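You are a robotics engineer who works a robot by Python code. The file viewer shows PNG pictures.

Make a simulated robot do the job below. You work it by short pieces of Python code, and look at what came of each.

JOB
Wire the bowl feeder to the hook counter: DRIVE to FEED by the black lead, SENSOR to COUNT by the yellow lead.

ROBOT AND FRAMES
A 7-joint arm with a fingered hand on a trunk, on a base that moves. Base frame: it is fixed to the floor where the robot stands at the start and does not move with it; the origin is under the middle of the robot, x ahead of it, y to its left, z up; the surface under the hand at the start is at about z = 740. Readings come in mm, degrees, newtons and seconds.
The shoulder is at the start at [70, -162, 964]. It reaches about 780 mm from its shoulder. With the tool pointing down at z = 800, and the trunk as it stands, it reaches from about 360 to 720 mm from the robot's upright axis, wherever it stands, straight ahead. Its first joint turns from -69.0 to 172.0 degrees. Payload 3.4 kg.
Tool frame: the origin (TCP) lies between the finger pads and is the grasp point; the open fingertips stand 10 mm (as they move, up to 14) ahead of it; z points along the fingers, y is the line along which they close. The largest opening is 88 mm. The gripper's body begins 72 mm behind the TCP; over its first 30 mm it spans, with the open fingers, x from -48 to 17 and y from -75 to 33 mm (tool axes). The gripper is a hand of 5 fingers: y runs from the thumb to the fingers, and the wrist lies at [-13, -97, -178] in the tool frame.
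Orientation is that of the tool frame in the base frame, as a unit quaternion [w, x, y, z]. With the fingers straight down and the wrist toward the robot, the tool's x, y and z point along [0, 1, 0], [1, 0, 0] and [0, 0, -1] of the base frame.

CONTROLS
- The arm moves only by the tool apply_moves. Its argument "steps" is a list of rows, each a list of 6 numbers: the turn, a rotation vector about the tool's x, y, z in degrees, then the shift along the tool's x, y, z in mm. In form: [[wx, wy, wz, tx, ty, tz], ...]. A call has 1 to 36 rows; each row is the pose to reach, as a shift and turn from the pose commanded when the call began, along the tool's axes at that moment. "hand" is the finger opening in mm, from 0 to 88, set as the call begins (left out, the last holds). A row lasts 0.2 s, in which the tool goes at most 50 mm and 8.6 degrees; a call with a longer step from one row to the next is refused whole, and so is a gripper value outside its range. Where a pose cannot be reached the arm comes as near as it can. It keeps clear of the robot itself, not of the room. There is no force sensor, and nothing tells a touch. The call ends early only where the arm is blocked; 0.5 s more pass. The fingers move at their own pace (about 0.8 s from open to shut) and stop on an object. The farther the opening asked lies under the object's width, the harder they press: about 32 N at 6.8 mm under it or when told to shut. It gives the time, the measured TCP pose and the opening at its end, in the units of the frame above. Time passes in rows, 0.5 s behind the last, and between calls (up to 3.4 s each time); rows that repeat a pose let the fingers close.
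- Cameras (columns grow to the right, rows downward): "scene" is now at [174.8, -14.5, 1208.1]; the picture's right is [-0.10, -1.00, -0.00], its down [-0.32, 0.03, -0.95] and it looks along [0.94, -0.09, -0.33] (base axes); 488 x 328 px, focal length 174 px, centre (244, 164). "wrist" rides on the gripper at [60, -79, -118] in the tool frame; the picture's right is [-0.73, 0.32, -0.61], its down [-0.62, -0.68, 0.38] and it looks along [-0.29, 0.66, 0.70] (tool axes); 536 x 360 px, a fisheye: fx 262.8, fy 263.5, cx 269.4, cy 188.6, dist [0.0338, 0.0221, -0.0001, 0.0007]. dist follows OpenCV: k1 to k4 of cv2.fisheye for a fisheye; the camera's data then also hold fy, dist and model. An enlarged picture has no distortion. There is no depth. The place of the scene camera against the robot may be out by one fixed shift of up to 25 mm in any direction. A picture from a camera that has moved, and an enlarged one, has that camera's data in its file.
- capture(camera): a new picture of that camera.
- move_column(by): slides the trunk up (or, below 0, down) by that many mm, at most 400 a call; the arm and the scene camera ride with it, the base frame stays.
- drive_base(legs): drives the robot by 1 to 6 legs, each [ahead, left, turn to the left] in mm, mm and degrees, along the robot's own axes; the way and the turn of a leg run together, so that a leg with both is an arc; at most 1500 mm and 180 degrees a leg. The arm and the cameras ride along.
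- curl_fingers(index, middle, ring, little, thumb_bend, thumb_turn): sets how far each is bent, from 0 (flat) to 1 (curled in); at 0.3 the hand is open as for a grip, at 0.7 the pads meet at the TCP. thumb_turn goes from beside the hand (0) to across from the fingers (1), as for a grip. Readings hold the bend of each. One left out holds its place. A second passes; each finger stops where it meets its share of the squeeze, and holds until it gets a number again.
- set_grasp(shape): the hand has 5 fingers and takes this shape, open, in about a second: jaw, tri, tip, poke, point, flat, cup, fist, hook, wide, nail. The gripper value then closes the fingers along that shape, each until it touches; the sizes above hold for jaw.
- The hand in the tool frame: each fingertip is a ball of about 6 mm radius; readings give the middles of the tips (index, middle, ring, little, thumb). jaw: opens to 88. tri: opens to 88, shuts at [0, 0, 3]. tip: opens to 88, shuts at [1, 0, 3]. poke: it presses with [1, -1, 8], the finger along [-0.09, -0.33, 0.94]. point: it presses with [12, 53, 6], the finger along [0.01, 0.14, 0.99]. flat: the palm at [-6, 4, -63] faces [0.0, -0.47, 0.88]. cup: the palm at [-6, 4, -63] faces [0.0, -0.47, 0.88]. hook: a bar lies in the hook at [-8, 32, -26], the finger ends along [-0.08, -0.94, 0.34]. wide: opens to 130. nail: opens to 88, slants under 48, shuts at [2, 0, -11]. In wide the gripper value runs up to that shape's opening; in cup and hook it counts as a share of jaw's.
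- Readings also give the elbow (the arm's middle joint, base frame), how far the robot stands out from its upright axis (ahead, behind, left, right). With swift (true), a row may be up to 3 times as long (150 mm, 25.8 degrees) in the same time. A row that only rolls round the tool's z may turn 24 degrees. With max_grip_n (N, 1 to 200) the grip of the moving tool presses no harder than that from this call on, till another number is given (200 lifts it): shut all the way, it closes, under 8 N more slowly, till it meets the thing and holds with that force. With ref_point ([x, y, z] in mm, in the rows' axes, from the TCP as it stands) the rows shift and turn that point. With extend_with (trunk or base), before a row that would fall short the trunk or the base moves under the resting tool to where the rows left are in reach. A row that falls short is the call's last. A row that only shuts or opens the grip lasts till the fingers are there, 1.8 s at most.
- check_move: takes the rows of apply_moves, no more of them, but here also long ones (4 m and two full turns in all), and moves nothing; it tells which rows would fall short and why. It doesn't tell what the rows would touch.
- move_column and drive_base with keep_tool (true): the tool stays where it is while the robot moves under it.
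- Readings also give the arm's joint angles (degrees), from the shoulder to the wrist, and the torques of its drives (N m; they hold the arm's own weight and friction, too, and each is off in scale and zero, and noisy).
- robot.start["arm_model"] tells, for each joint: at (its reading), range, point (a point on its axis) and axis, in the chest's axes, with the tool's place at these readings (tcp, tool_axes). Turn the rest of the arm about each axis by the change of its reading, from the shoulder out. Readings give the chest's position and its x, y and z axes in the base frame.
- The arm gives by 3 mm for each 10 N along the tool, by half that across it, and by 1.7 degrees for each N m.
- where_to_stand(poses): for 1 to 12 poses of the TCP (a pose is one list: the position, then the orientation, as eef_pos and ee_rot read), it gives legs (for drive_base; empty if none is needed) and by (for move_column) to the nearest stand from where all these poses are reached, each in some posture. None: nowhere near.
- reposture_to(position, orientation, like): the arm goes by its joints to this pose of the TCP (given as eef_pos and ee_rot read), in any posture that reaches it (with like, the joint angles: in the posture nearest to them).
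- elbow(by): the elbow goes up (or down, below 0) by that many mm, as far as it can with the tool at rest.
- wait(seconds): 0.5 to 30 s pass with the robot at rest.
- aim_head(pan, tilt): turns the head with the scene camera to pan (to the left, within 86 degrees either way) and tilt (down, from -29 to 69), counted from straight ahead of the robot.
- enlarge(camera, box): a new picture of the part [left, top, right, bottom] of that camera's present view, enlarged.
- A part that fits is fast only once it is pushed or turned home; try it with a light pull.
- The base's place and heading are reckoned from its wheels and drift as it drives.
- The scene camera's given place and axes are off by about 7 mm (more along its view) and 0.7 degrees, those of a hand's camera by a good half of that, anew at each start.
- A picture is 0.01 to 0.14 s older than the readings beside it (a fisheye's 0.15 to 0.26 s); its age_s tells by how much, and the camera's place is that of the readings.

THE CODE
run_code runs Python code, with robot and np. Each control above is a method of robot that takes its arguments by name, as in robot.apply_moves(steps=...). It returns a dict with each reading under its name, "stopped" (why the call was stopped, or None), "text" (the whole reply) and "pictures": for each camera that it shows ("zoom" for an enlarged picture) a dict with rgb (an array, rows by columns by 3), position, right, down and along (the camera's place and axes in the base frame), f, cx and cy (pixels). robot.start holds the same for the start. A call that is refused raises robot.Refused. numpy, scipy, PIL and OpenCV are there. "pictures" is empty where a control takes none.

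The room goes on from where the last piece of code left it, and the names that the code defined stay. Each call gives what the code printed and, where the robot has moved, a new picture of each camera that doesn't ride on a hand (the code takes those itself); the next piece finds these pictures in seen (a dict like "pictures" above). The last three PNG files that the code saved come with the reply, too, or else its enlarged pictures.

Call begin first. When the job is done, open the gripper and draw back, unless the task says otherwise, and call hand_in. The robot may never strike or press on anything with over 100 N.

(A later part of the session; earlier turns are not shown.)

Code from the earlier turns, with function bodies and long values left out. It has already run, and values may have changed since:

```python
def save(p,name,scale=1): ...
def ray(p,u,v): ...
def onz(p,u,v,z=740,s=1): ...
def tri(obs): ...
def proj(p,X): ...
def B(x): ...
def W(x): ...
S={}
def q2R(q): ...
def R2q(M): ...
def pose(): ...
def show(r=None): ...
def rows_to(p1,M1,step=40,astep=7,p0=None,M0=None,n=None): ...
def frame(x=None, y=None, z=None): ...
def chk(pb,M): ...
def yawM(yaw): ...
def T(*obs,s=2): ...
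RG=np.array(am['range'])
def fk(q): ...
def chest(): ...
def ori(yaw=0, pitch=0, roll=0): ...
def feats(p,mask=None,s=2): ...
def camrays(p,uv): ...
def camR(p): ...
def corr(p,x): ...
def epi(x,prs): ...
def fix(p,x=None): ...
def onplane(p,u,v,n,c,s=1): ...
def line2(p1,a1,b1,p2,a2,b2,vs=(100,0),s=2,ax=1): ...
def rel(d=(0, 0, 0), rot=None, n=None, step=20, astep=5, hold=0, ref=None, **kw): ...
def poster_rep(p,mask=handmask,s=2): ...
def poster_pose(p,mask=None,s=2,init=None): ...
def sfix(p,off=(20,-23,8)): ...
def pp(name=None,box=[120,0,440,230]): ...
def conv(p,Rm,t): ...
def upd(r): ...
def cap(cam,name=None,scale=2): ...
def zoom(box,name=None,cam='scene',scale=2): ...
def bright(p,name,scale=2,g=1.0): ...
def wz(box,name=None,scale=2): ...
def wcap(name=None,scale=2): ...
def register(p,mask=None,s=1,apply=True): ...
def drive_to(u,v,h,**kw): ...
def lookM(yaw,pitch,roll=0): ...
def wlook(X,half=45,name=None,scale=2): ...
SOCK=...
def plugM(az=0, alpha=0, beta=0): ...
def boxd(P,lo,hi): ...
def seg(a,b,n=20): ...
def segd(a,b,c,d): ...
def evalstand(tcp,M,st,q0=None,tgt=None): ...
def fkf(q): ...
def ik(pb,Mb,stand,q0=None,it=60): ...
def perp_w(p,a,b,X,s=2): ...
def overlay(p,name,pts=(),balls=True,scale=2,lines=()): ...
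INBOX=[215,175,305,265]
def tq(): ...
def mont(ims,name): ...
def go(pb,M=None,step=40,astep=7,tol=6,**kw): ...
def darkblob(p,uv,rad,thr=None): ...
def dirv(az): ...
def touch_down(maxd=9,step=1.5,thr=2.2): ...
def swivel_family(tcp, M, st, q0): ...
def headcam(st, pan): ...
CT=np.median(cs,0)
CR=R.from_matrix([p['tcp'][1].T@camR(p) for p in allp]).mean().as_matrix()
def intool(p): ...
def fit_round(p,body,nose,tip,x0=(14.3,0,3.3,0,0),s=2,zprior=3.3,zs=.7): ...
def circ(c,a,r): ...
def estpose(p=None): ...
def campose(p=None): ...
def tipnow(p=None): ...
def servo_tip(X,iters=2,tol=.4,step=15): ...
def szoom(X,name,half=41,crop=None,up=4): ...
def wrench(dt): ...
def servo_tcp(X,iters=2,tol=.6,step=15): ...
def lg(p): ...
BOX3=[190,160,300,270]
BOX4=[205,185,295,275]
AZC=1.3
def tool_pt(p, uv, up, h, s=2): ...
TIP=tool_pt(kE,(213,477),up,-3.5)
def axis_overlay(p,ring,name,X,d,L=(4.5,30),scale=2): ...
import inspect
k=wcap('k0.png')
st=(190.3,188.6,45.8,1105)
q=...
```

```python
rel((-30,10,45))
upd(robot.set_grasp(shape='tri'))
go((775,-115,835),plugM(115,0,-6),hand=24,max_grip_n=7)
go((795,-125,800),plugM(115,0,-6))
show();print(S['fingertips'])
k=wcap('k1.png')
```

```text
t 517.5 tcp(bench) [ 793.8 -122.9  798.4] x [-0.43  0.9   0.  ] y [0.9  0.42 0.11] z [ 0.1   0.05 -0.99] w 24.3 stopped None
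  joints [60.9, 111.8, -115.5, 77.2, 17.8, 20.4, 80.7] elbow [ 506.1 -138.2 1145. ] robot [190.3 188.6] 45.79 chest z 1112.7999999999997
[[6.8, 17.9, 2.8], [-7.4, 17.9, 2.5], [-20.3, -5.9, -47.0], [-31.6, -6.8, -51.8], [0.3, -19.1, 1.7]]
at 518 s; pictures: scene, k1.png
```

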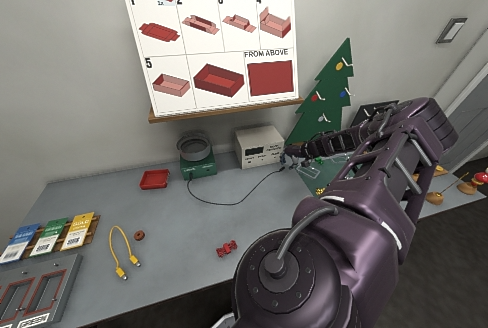

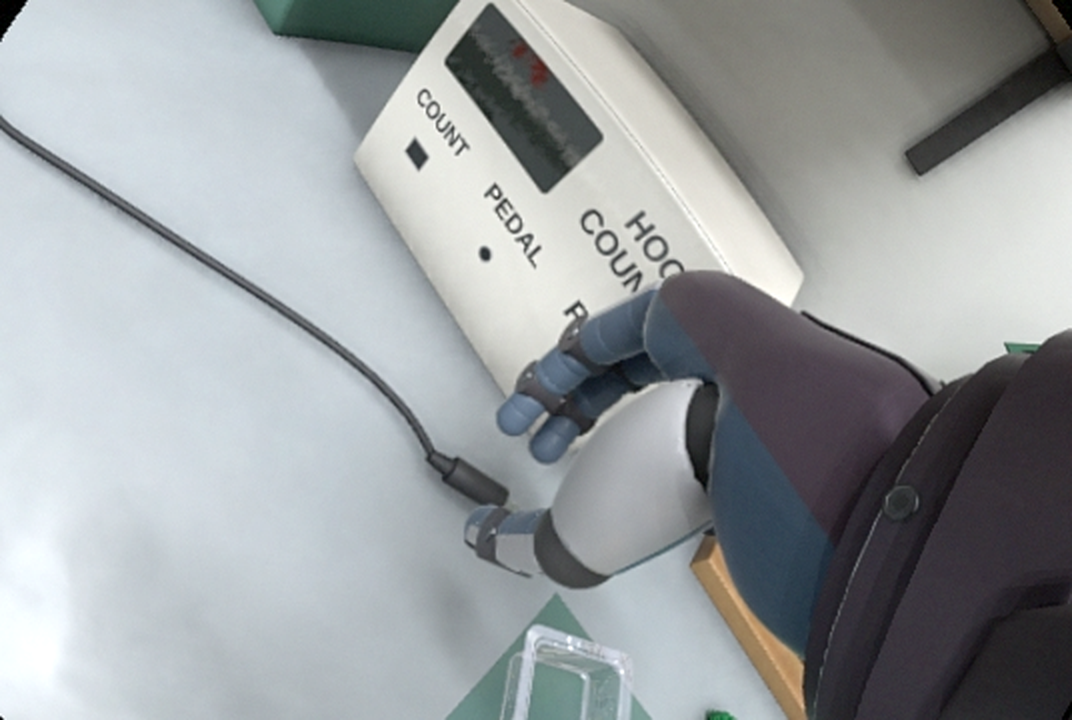

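```python
a=onz(k,452,468,747,2);b=onz(k,503,499,747,2);print(a,b,np.degrees(np.arctan2(*(b-a)[[1,0]])))
c=(a+b)/2+dirv(122)*1
go(c+[0,0,38]-np.array([8,3,0]),plugM(117,0,-6));t0=tq()
servo_tcp(c+[0,0,30]);print(tq()-t0)
t0=tq()
rel((0,0,-15),step=5);print(tq()-t0)
k=wcap();overlay(k,'k1.png',[c]);show()
z=szoom(c,'z.png',half=30,up=2)
```

```text
[ 817.6 -111.3  747. ] [ 831.3 -133.8  747. ] -58.79448645410142
tcp [ 823.9 -122.3  778.5] err [ 0.  -0.6  1.5] q [65.0, 103.7, -122.0, 65.2, 21.1, 25.7, 79.4]
[-0.1 -0.3 -0.2  0.  -0.   0.   0. ]
[ 0.1 -1.9 -0.4 -0.1  0.1 -0.   0. ]
t 521.8 tcp(bench) [ 824.7 -123.   763.9] x [-0.45  0.89 -0.01] y [0.89 0.45 0.11] z [ 0.1   0.04 -0.99] w 24.3 stopped None
  joints [69.6, 101.7, -128.9, 63.0, 26.4, 26.4, 75.0] elbow [ 540.8 -118.4 1110.8] robot [190.3 188.6] 45.79 chest z 1112.7999999999997
at 522 s; pictures: scene, k1.png, z.png
```

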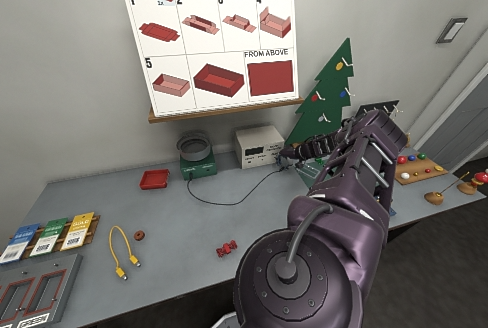

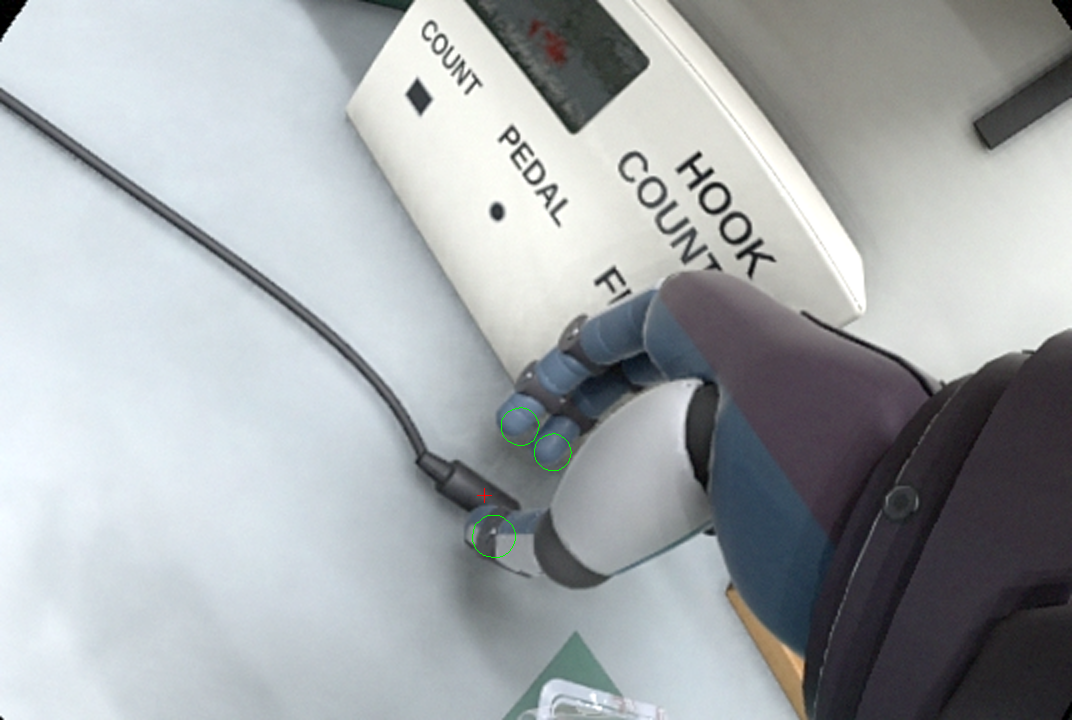

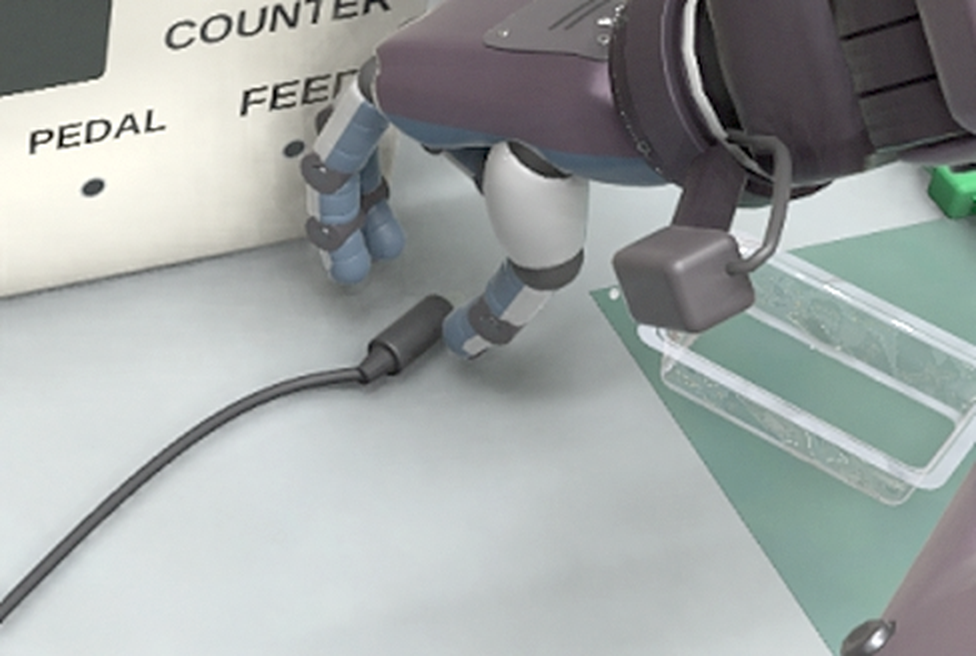

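```python
t0=tq()
go((823.5,-123,757),plugM(119,0,-2),step=4,astep=2);print(tq()-t0)
print(touch_down())
rel((0,0,.5),n=1)
rel((0,0,0),n=1,hold=5,hand=0,max_grip_n=7);show();print(S['fingertips'])
rel((0,0,8),step=3);show()
k=wcap('k1.png')
z=szoom(c,'z.png',half=30,up=2)
```

```text
[ 0.1  0.8 -0.1  0.3 -0.  -0.1  0. ]
  z 757.3 dtq [ 0.7  0.6 -0.5 -0.9  0.1  0.  -0.1]
  z 755.4 dtq [ 0.9 -0.1 -0.6 -0.6  0.1  0.1 -0.1]
  z 753.4 dtq [ 0.9 -0.1 -0.3 -1.1  0.1  0.1 -0.1]
  z 753.1 dtq [ 1.  -0.2 -0.8 -0.9  0.1  0.1 -0.1]
  z 750.5 dtq [ 0.9 -0.4 -1.1 -1.   0.1  0.1 -0.1]
  z 750.2 dtq [ 0.2 -1.7 -1.5 -0.6 -0.   0.1 -0.2]
False
t 528.2 tcp(bench) [ 822.8 -123.   751.1] x [-0.48  0.88  0.  ] y [0.88 0.48 0.03] z [ 0.02  0.02 -1.  ] w 6.6 stopped None
  joints [64.9, 97.2, -129.3, 57.8, 24.9, 30.3, 79.1] elbow [ 561.2 -107.9 1104.4] robot [190.5 188.6] 45.79 chest z 1112.7999999999997
[[6.7, 9.2, 3.1], [-7.9, 7.3, 2.7], [-21.3, -6.0, -51.5], [-30.7, -7.4, -57.4], [0.6, -11.9, 3.1]]
t 529.2 tcp(bench) [ 822.7 -122.5  757.6] x [-0.48  0.88  0.  ] y [0.88 0.48 0.03] z [ 0.02  0.02 -1.  ] w 6.5 stopped None
  joints [63.4, 98.5, -125.8, 58.9, 21.1, 29.8, 81.8] elbow [ 555.6 -108.8 1106.8] robot [190.4 188.7] 45.79 chest z 1112.7999999999997
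at 530 s; pictures: scene, k1.png, z.png
```

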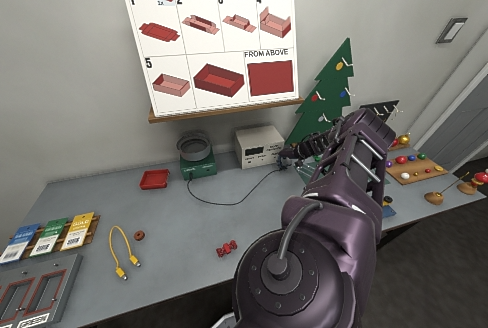

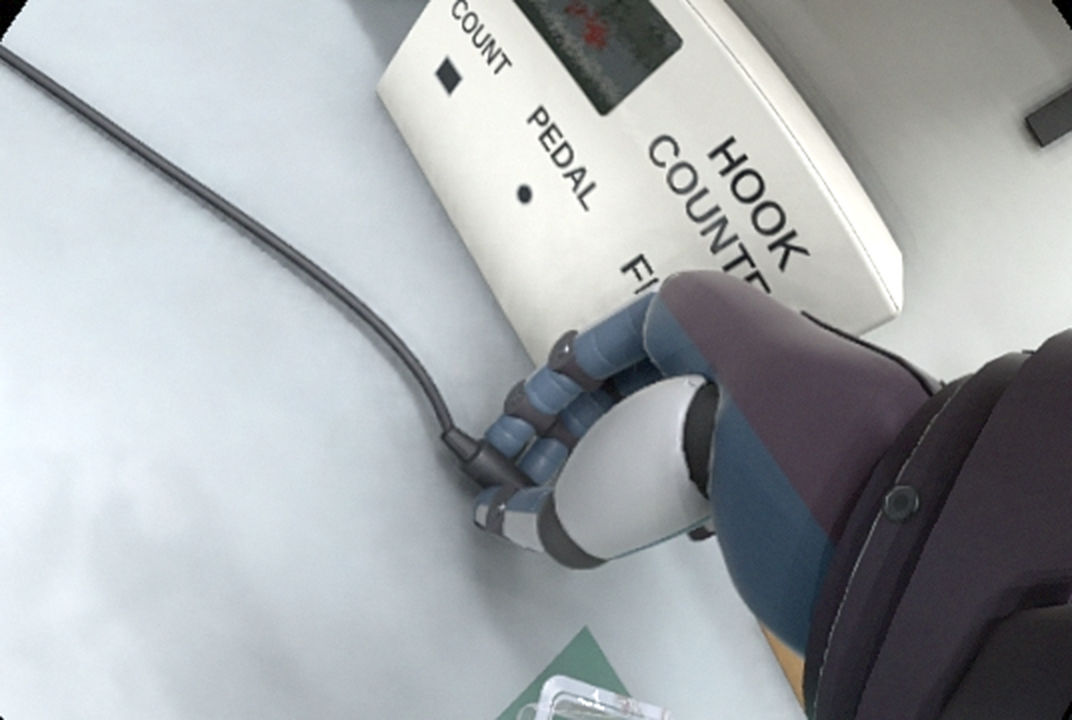

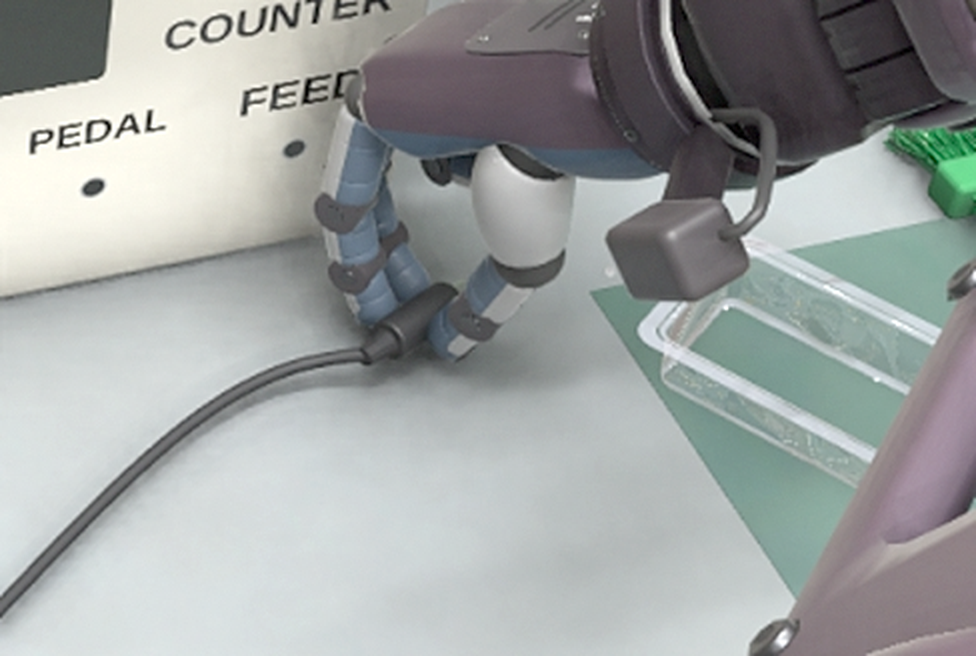

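```python
go((795,-105,765),plugM(125,0,-2),step=10,astep=4)
go((765,-70,765),plugM(160,0,-2),step=10,astep=4)
go((765,-70,762),plugM(190,0,-2),step=10,astep=4)
show();print(S['fingertips'])
k=wcap('k1.png')
```

```text
t 535.4 tcp(bench) [767.  -70.2 760.7] x [-0.99 -0.17  0.  ] y [-0.17  0.98  0.04] z [-0.01  0.04 -1.  ] w 5.1 stopped None
  joints [55.3, 84.8, -124.5, 36.2, 5.5, 80.1, 42.4] elbow [ 593.2  -61.3 1071.2] robot [190.3 188.6] 45.79 chest z 1112.7999999999997
[[6.9, 8.3, 3.8], [-7.4, 7.6, 4.1], [-21.7, -4.3, -54.8], [-30.9, -5.0, -59.4], [0.6, -11.9, 3.1]]
at 536 s; pictures: scene, k1.png
```

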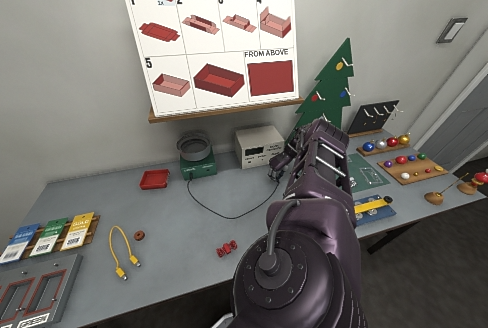

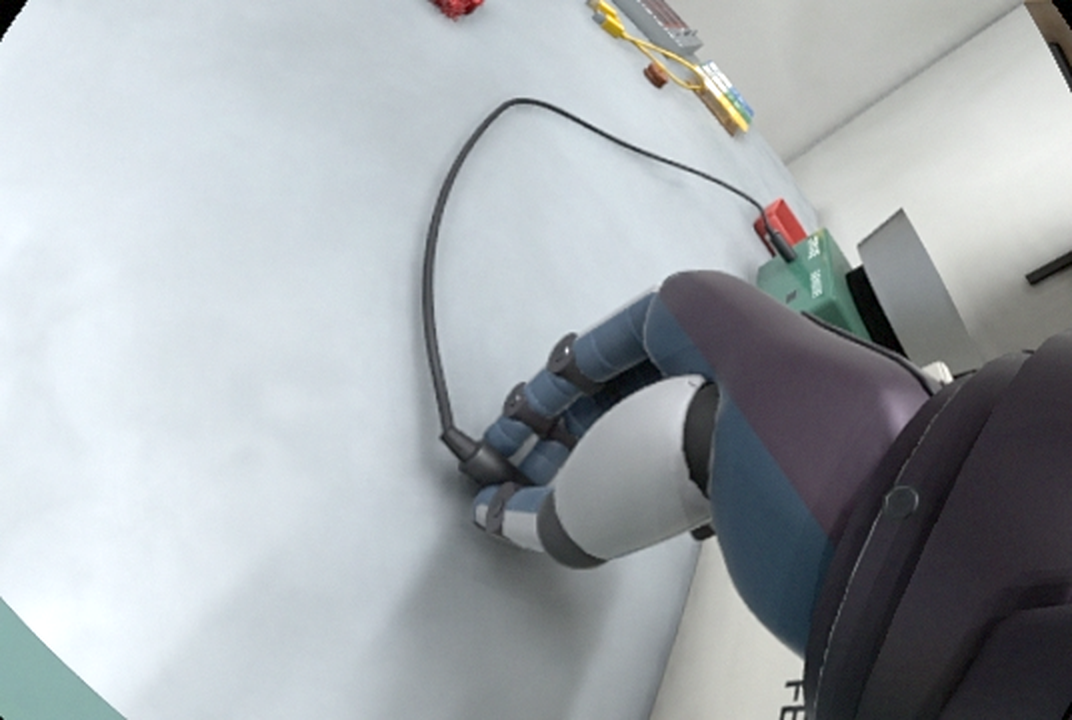

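```python
rel((0,0,-9),step=3)
rel((0,0,0),n=1,hold=3,hand=22)
upd(robot.wait(seconds=1))
rel((0,0,30),step=8)
k=wcap('k1.png')
go((765,-70,810),plugM(120,0,0))
go((755,-70,810),plugM(20,0,3))
show()
k=wcap('k2.png')
```

```text
t 548.3 tcp(bench) [755.1 -69.  809. ] x [0.94 0.35 0.  ] y [ 0.35 -0.94 -0.05] z [-0.02  0.05 -1.  ] w 22.0 stopped None
  joints [27.9, 106.9, -71.6, 104.6, 62.3, -65.3, 133.7] elbow [ 556.2 -100.2 1175.4] robot [190.3 188.6] 45.79 chest z 1111.8999999999999
at 549 s; pictures: scene, k1.png, k2.png
```

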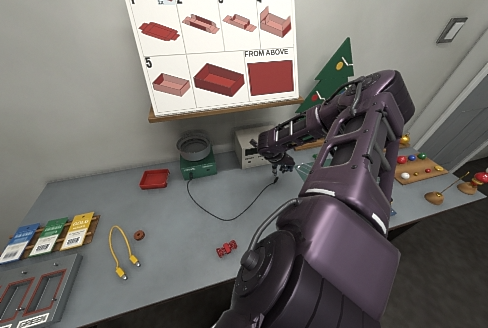

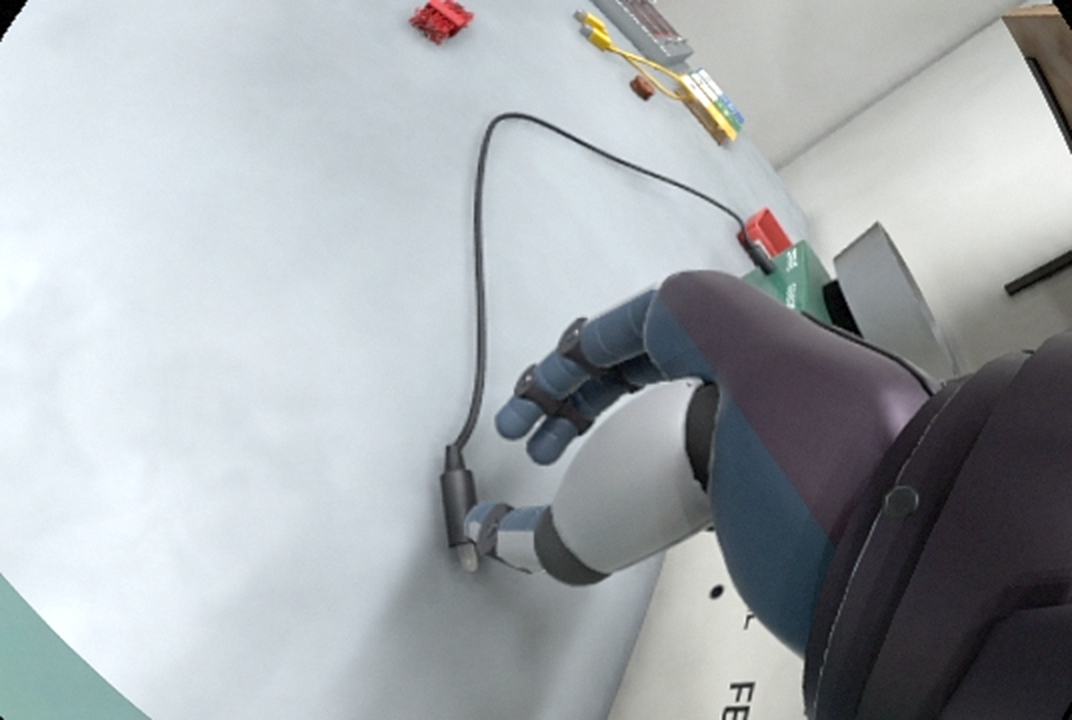

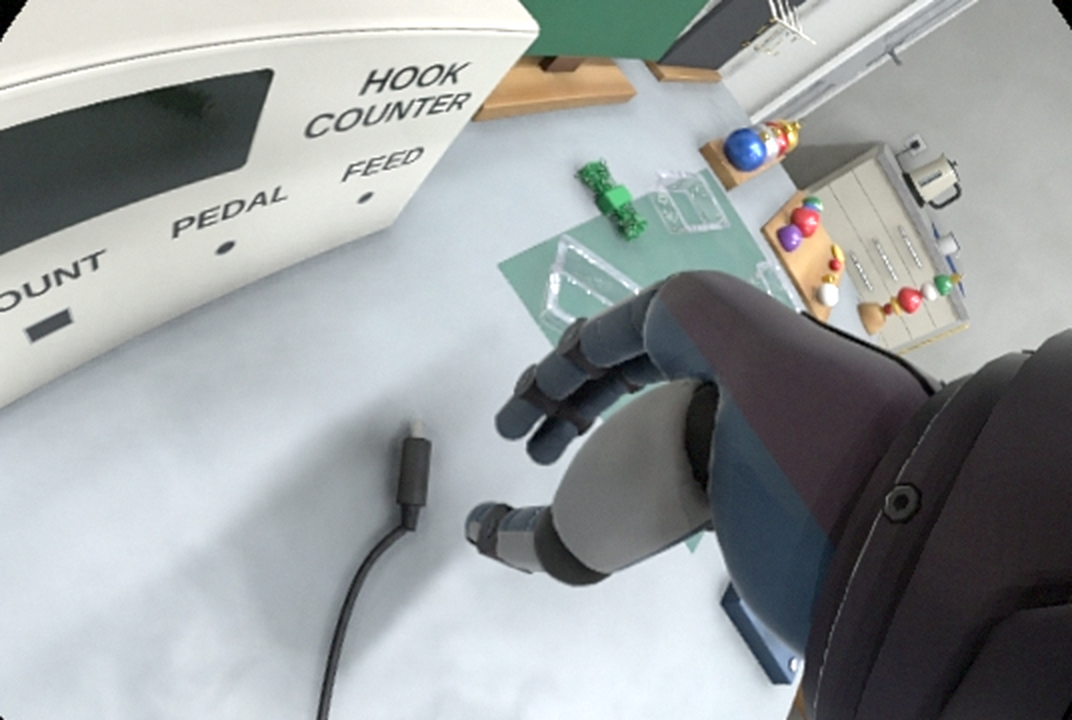

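```python
a=onz(k,412,502,747,2);b=onz(k,417,440,747,2);print(a,b,np.degrees(np.arctan2(*(b-a)[[1,0]])))
for uv in [(405,530),(365,565),(340,630),(323,718)]: print('cable',onz(k,*uv,743,2).round(1))
for n in ['FEED','COUNT']: print(n,proj(k,SOCK[n])*2)
sc=sfix(zoom([170,130,330,238],'z.png'))
q=np.array(S['joint angles'])
for stn in [(190.3,188.6,45.8,1110),(190,188,30,1110),(190,250,45,1110),(190,300,30,1110),(190,250,10,1110),(190,188,45,1180),(190,188,45,1040)]:
  q=np.array(S['joint angles']);out=[]
  for az in [0,-15,-30,-45]:
    qq,e,pts,m=ik(np.array([775,-90,752.]),plugM(az,0,3),stn,q);q=qq
    out.append((az,round(e,1),round(m,1)))
  print(stn,out,qq.round(0))
```

```text
[760.1 -65.6 747. ] [778.5 -83.1 747. ] -43.589080563609365
cable [752.7 -58.  743. ]
cable [752.2 -36.5 743. ]
cable [739.8 -14.  743. ]
cable [720.   11.3 743. ]
FEED [363.1 195.3]
COUNT [ 46.6 323.1]
(190.3, 188.6, 45.8, 1110) [(0, np.float64(0.0), np.float64(12.0)), (-15, np.float64(0.0), np.float64(4.1)), (-30, np.float64(12.8), np.float64(0.0)), (-45, np.float64(20.3), np.float64(0.0))] [  70.   83. -112.   58.   96.  -81.  155.]
(190, 188, 30, 1110) [(0, np.float64(0.0), np.float64(1.5)), (-15, np.float64(0.0), np.float64(3.0)), (-30, np.float64(0.0), np.float64(1.1)), (-45, np.float64(5.2), np.float64(0.0))] [  88.   57. -139.   52.  108.  -81.  154.]
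(190, 250, 45, 1110) [(0, np.float64(0.0), np.float64(21.0)), (-15, np.float64(0.0), np.float64(11.9)), (-30, np.float64(0.0), np.float64(3.4)), (-45, np.float64(6.1), np.float64(0.0))] [  55.   83. -100.   46.   98.  -81.  143.]
(190, 300, 30, 1110) [(0, np.float64(0.0), np.float64(7.4)), (-15, np.float64(0.0), np.float64(4.7)), (-30, np.float64(0.0), np.float64(4.4)), (-45, np.float64(7.7), np.float64(0.0))] [  71.   58. -128.   23.  110.  -81.  129.]
(190, 250, 10, 1110) [(0, np.float64(0.0), np.float64(7.1)), (-15, np.float64(0.0), np.float64(5.5)), (-30, np.float64(0.1), np.float64(0.0)), (-45, np.float64(59.2), np.float64(0.0))] [  72.   23. -133.    4.  112.  -81.  128.]
(190, 188, 45, 1180) [(0, np.float64(0.0), np.float64(17.0)), (-15, np.float64(0.0), np.float64(11.9)), (-30, np.float64(0.0), np.float64(9.4)), (-45, np.float64(0.0), np.float64(7.0))] [  57.   70. -117.   41.  110.  -74.  148.]
(190, 188, 45, 1040) [(0, np.float64(0.0), np.float64(13.3)), (-15, np.float64(0.0), np.float64(19.9)), (-30, np.float64(0.0), np.float64(18.4)), (-45, np.float64(0.0), np.float64(11.8))] [-48. 117. -24.  67. 132. -69. 146.]
at 549 s; pictures: z.png
```

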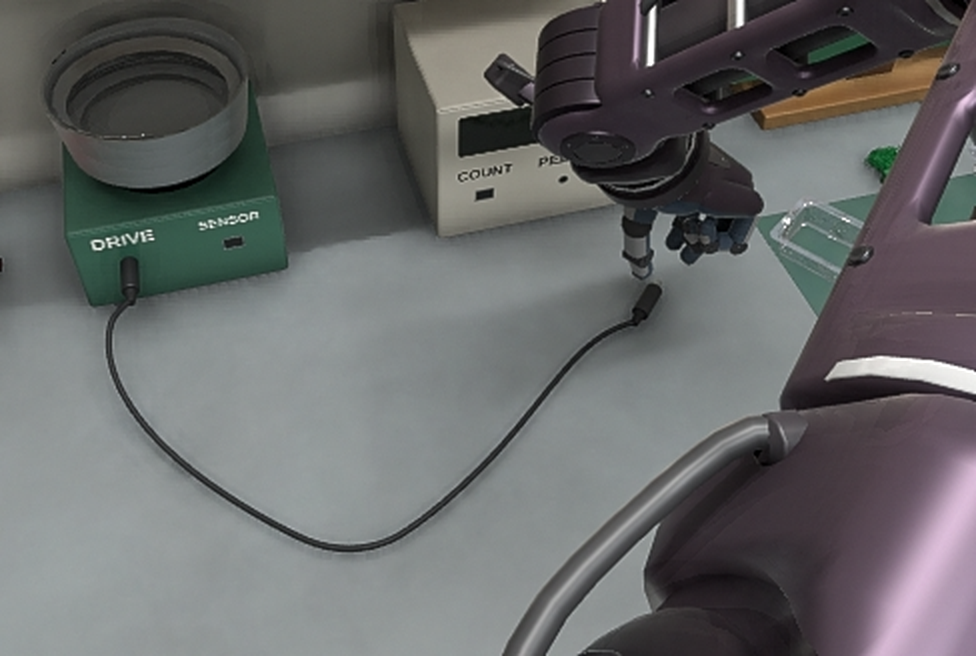

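```python
d=(b-a)/np.linalg.norm(b-a);P=b-14.3*d+[0,0,5]
for cz in [1110,1140,1170,1200]:
  for al in [5,10]:
    q=np.array(S['joint angles']);out=[]
    for az in [0,-20,-30,-38]:
        qq,e,pts,m=ik(P,plugM(az,al,3),(190.3,188.6,45.8,cz),q);q=qq
        out.append((az,round(float(e),1),round(float(m),1)))
    Mx=plugM(-35,al,3)
    q2,e2,_,m2=ik(np.array([852,-102,781.]),plugM(1.3,al,3),(190.3,188.6,45.8,cz),q)
    print(cz,al,out,qq.round(0),'ins',round(e2,1),round(m2,1),'cam',(P+Mx@CT).round(0),'wrist',pts[-1].round(0),'elb',pts[3].round(0))
```

```text
1110 5 [(0, 0.0, 13.1), (-20, 0.0, 2.9), (-30, 9.0, 0.0), (-38, 22.6, 0.0)] [ 46.  87. -83.  73.  83. -81. 164.] ins 0.0 10.1 cam [850. -43. 884.] wrist [787. -12. 886.] elb [ 597.  -63. 1082.]
1110 10 [(0, 0.0, 14.2), (-20, 0.0, 5.0), (-30, 0.0, 0.2), (-38, 17.7, 0.0)] [ 37.  88. -75.  77.  79. -81. 171.] ins 0.0 13.9 cam [840. -37. 888.] wrist [777.  -5. 884.] elb [ 595.  -66. 1084.]
1140 5 [(0, 0.0, 15.2), (-20, 0.0, 6.0), (-30, 0.0, 3.2), (-38, 0.0, 2.5)] [  57.   83. -101.   68.   87.  -79.  164.] ins 0.0 15.9 cam [850. -43. 884.] wrist [784. -14. 887.] elb [ 607.  -47. 1101.]
1140 10 [(0, 0.0, 12.7), (-20, 0.0, 6.8), (-30, 0.0, 3.5), (-38, 0.0, 0.8)] [ 48.  84. -91.  73.  81. -79. 171.] ins 0.0 18.4 cam [840. -37. 888.] wrist [775.  -7. 885.] elb [ 603.  -53. 1100.]
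1170 5 [(0, 0.0, 17.7), (-20, 0.0, 9.8), (-30, 0.0, 7.9), (-38, 0.0, 8.0)] [  56.   78. -107.   62.   91.  -73.  163.] ins 0.0 21.4 cam [850. -43. 884.] wrist [784. -14. 887.] elb [ 615.  -30. 1115.]
1170 10 [(0, 0.0, 11.6), (-20, 0.0, 6.6), (-30, 0.0, 3.7), (-38, 0.0, 1.3)] [ 48.  80. -96.  67.  83. -74. 171.] ins 0.0 23.2 cam [840. -37. 888.] wrist [775.  -7. 885.] elb [ 609.  -38. 1113.]
1200 5 [(0, 0.0, 20.2), (-20, 0.0, 13.3), (-30, 0.0, 12.0), (-38, 0.0, 11.7)] [  52.   73. -107.   55.   95.  -69.  160.] ins 0.0 26.0 cam [850. -43. 884.] wrist [784. -14. 887.] elb [ 619.  -12. 1122.]
1200 10 [(0, 0.0, 11.3), (-20, 0.0, 7.2), (-30, 0.0, 4.7), (-38, 0.0, 2.9)] [ 43.  75. -94.  60.  84. -71. 169.] ins 0.0 27.3 cam [840. -37. 888.] wrist [775.  -7. 885.] elb [ 612.  -23. 1120.]
at 549 s; pictures: none, as the robot has not moved
```

```python
upd(robot.move_column(by=90,keep_tool=True));show()
Mg=plugM(-36,7,3)
go(P+[0,0,45],Mg);show()
t0=tq()
servo_tcp(P+[0,0,20]);print(tq()-t0)
k=wcap();overlay(k,'k1.png',[a,b]);show()
```

```text
t 550.8 tcp(bench) [755.1 -70.  807.7] x [0.94 0.35 0.  ] y [ 0.35 -0.94 -0.05] z [-0.02  0.05 -1.  ] w 22.0 stopped None
  joints [24.4, 94.2, -77.2, 93.9, 54.9, -59.0, 140.5] elbow [ 579.4  -82.9 1196.4] robot [190.3 188.6] 45.79 chest z 1201.7999999999997
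t 553.0 tcp(bench) [769.6 -72.2 798.2] x [ 0.8  -0.59  0.13] y [-0.59 -0.81 -0.05] z [ 0.13 -0.04 -0.99] w 22.0 stopped None
  joints [29.1, 81.4, -69.5, 68.9, 78.4, -80.2, 166.3] elbow [ 598.9  -52.  1144.8] robot [190.3 188.6] 45.79 chest z 1201.5999999999997
tcp [767.1 -72.1 771.9] err [-1.   1.1 -0.1] q [27.5, 78.2, -69.9, 65.4, 77.8, -77.7, 166.2]
[-0.6  1.6 -0.5  0.2  0.1  0.   0.1]
t 555.0 tcp(bench) [765.1 -72.5 772.5] x [ 0.8  -0.59  0.13] y [-0.59 -0.81 -0.05] z [ 0.13 -0.04 -0.99] w 22.0 stopped None
  joints [27.5, 78.2, -69.9, 65.4, 77.8, -77.7, 166.2] elbow [ 602.8  -46.2 1125.9] robot [190.3 188.6] 45.79 chest z 1201.5999999999997
at 555 s; pictures: scene, k1.png
```

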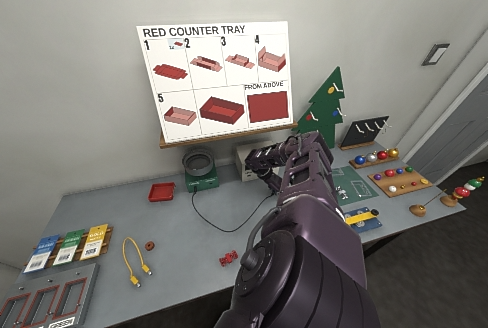

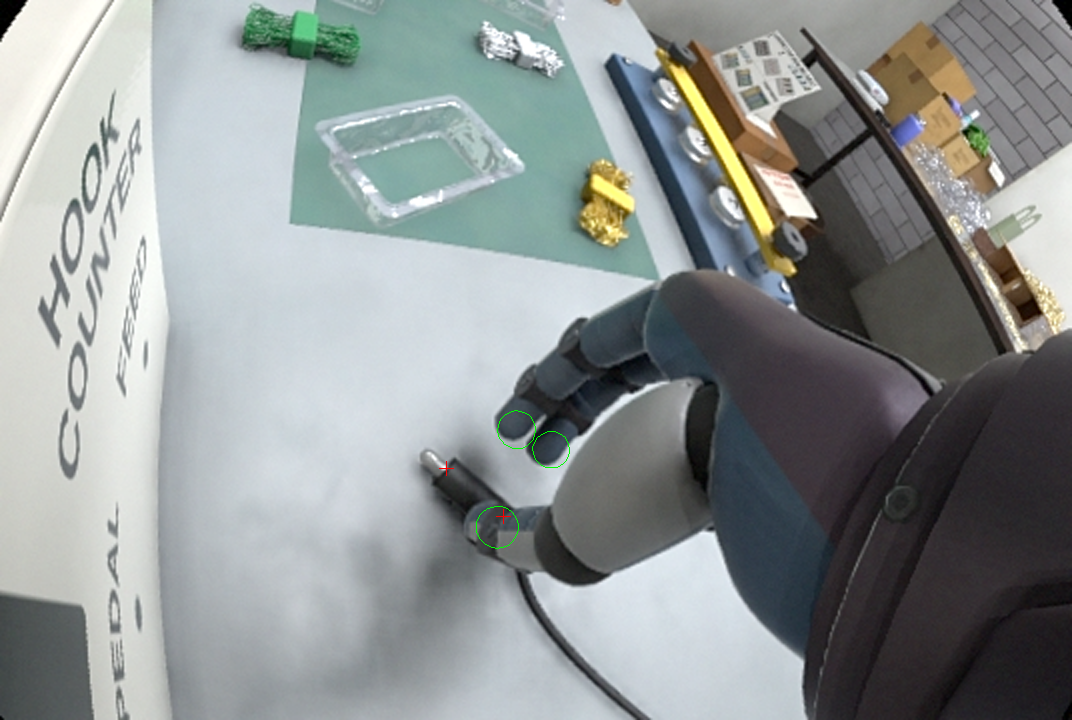

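```python
b2=onz(k,445,470,747,2);print(b2,b)
P=b2-15.5*d;P[2]=759
t0=tq();servo_tcp(P,step=5);print(tq()-t0)
print(touch_down(maxd=12))
rel((0,0,.5),n=1)
k=wcap('k0.png')
rel((0,0,0),n=1,hold=5,hand=0,max_grip_n=7);show();print(S['fingertips'])
rel((0,0,10),step=2.5);show();print(S['fingertips'])
k=wcap('k1.png');z=wz(INBOX,'z.png');print(INBOX,BOX3,BOX4)
```

```text
[778.8 -82.3 747. ] [778.5 -83.1 747. ]
tcp [768.  -71.7 760. ] err [ 0.4 -0.1  1. ] q [27.3, 75.8, -70.0, 62.2, 77.4, -76.9, 165.3]
[ 0.5 -0.6 -0.1 -0.2 -0.1 -0.  -0.1]
  z 758.7 dtq [-0.8  0.7 -0.3  0.5  0.1  0.1  0. ]
  z 757.6 dtq [-0.8  0.1 -0.3  0.4  0.   0.1  0. ]
  z 754.7 dtq [-0.3 -0.1 -0.3  0.2  0.   0.1  0.1]
  z 753.9 dtq [-0.8  0.2 -0.4  0.1  0.1  0.1 -0. ]
  z 752.8 dtq [ 0.1  0.  -0.1  0.4  0.1  0.   0.1]
  z 752.2 dtq [-0.   0.4 -0.   0.2  0.1  0.1 -0. ]
  z 751.8 dtq [-0.  -1.6 -0.5  0.6  0.2  0.4 -0.1]
  z 749.7 dtq [-0.5 -4.6 -0.6  1.5  0.6  0.7 -0.2]
False
t 564.1 tcp(bench) [766.2 -71.6 750.7] x [ 0.8  -0.59  0.13] y [-0.59 -0.81 -0.05] z [ 0.13 -0.04 -0.99] w 9.6 stopped None
  joints [26.8, 73.9, -70.0, 59.5, 77.1, -76.0, 164.5] elbow [ 604.7  -31.1 1105.7] robot [190.4 188.7] 45.79 chest z 1200.7999999999997
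[[7.4, 11.0, 2.6], [-7.4, 10.6, 1.4], [-21.0, -6.5, -52.5], [-31.5, -5.6, -57.0], [0.0, -10.4, 2.1]]
t 565.3 tcp(bench) [767.9 -73.7 759. ] x [ 0.8  -0.59  0.13] y [-0.59 -0.81 -0.05] z [ 0.13 -0.04 -0.99] w 9.7 stopped None
  joints [26.9, 75.5, -69.7, 61.6, 77.3, -76.6, 165.1] elbow [ 603.2  -38.4 1114.2] robot [190.3 188.6] 45.79 chest z 1200.7999999999997
[[7.4, 11.0, 2.6], [-7.4, 10.6, 1.4], [-20.3, -3.6, -55.3], [-31.6, -4.9, -59.5], [0.0, -10.4, 2.1]]
[215, 175, 305, 265] [190, 160, 300, 270] [205, 185, 295, 275]
at 566 s; pictures: scene, k0.png, k1.png, z.png
```

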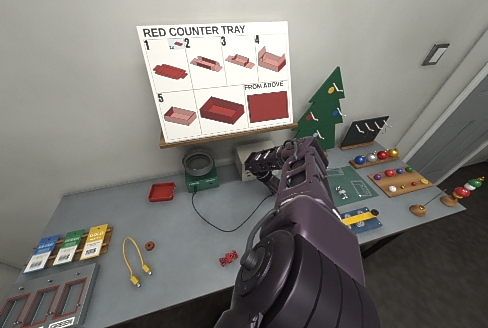

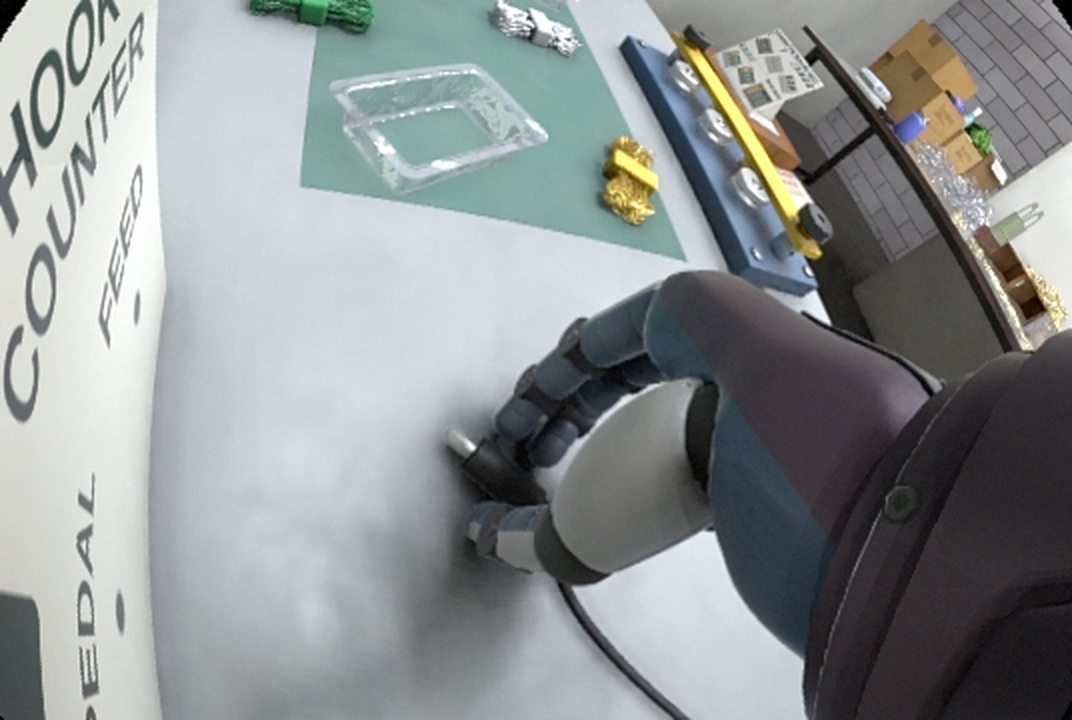

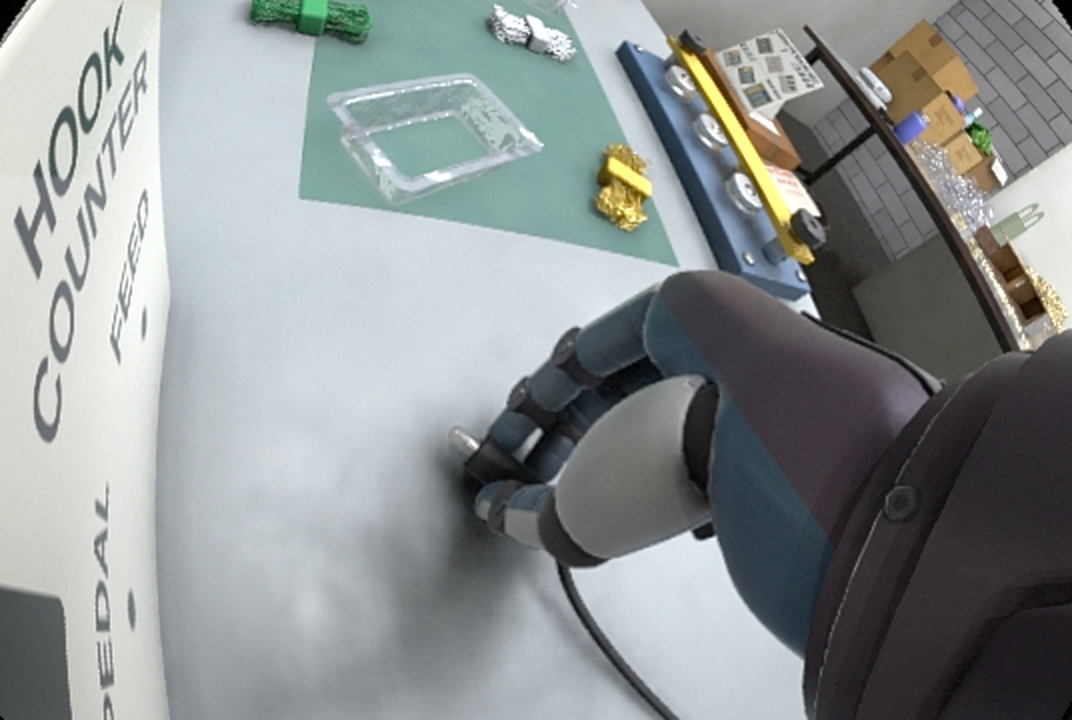

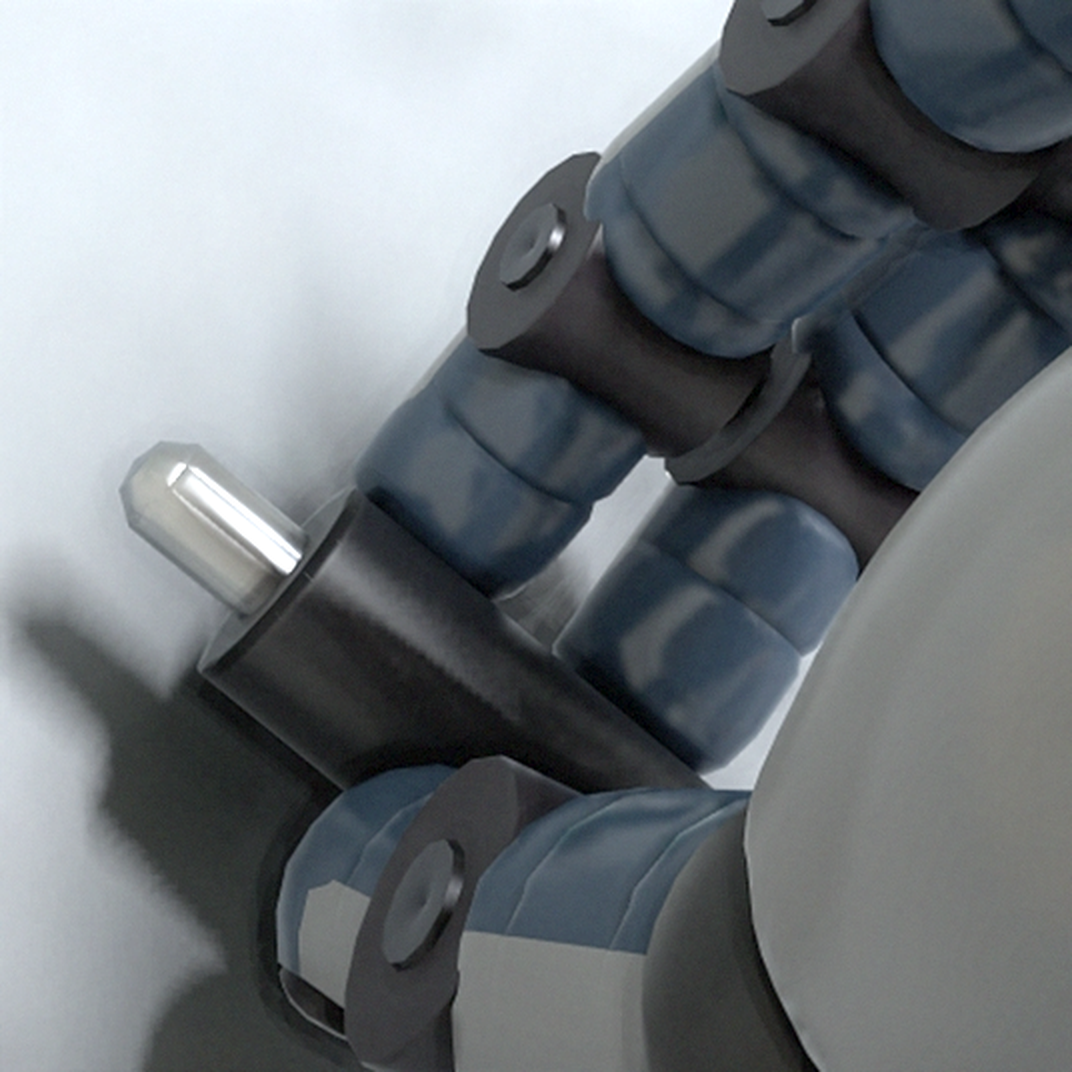

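```python
go((775,-78,781),plugM(-25,7,3),step=6,astep=3)
go((815,-102,781),plugM(AZC,7,3),step=6,astep=3)
show();print(S['fingertips'])
k=wcap('k1.png');z1=wz(BOX4,'z.png')
s1=szoom(np.array([835,-102,781.]),'s.png',half=22,up=2)
```

```text
t 569.4 tcp(bench) [ 813.7 -103.7  783.1] x [0.99 0.01 0.12] y [ 0.02 -1.   -0.06] z [ 0.12  0.06 -0.99] w 10.1 stopped None
  joints [23.3, 83.6, -71.4, 68.3, 64.5, -58.7, 140.5] elbow [ 593.1  -61.4 1151.9] robot [190.3 188.6] 45.79 chest z 1200.7999999999997
[[7.4, 11.0, 2.6], [-7.3, 9.3, 1.9], [-20.3, -3.6, -55.3], [-31.6, -4.9, -59.5], [0.0, -10.4, 2.1]]
at 571 s; pictures: scene, k1.png, z.png, s.png
```

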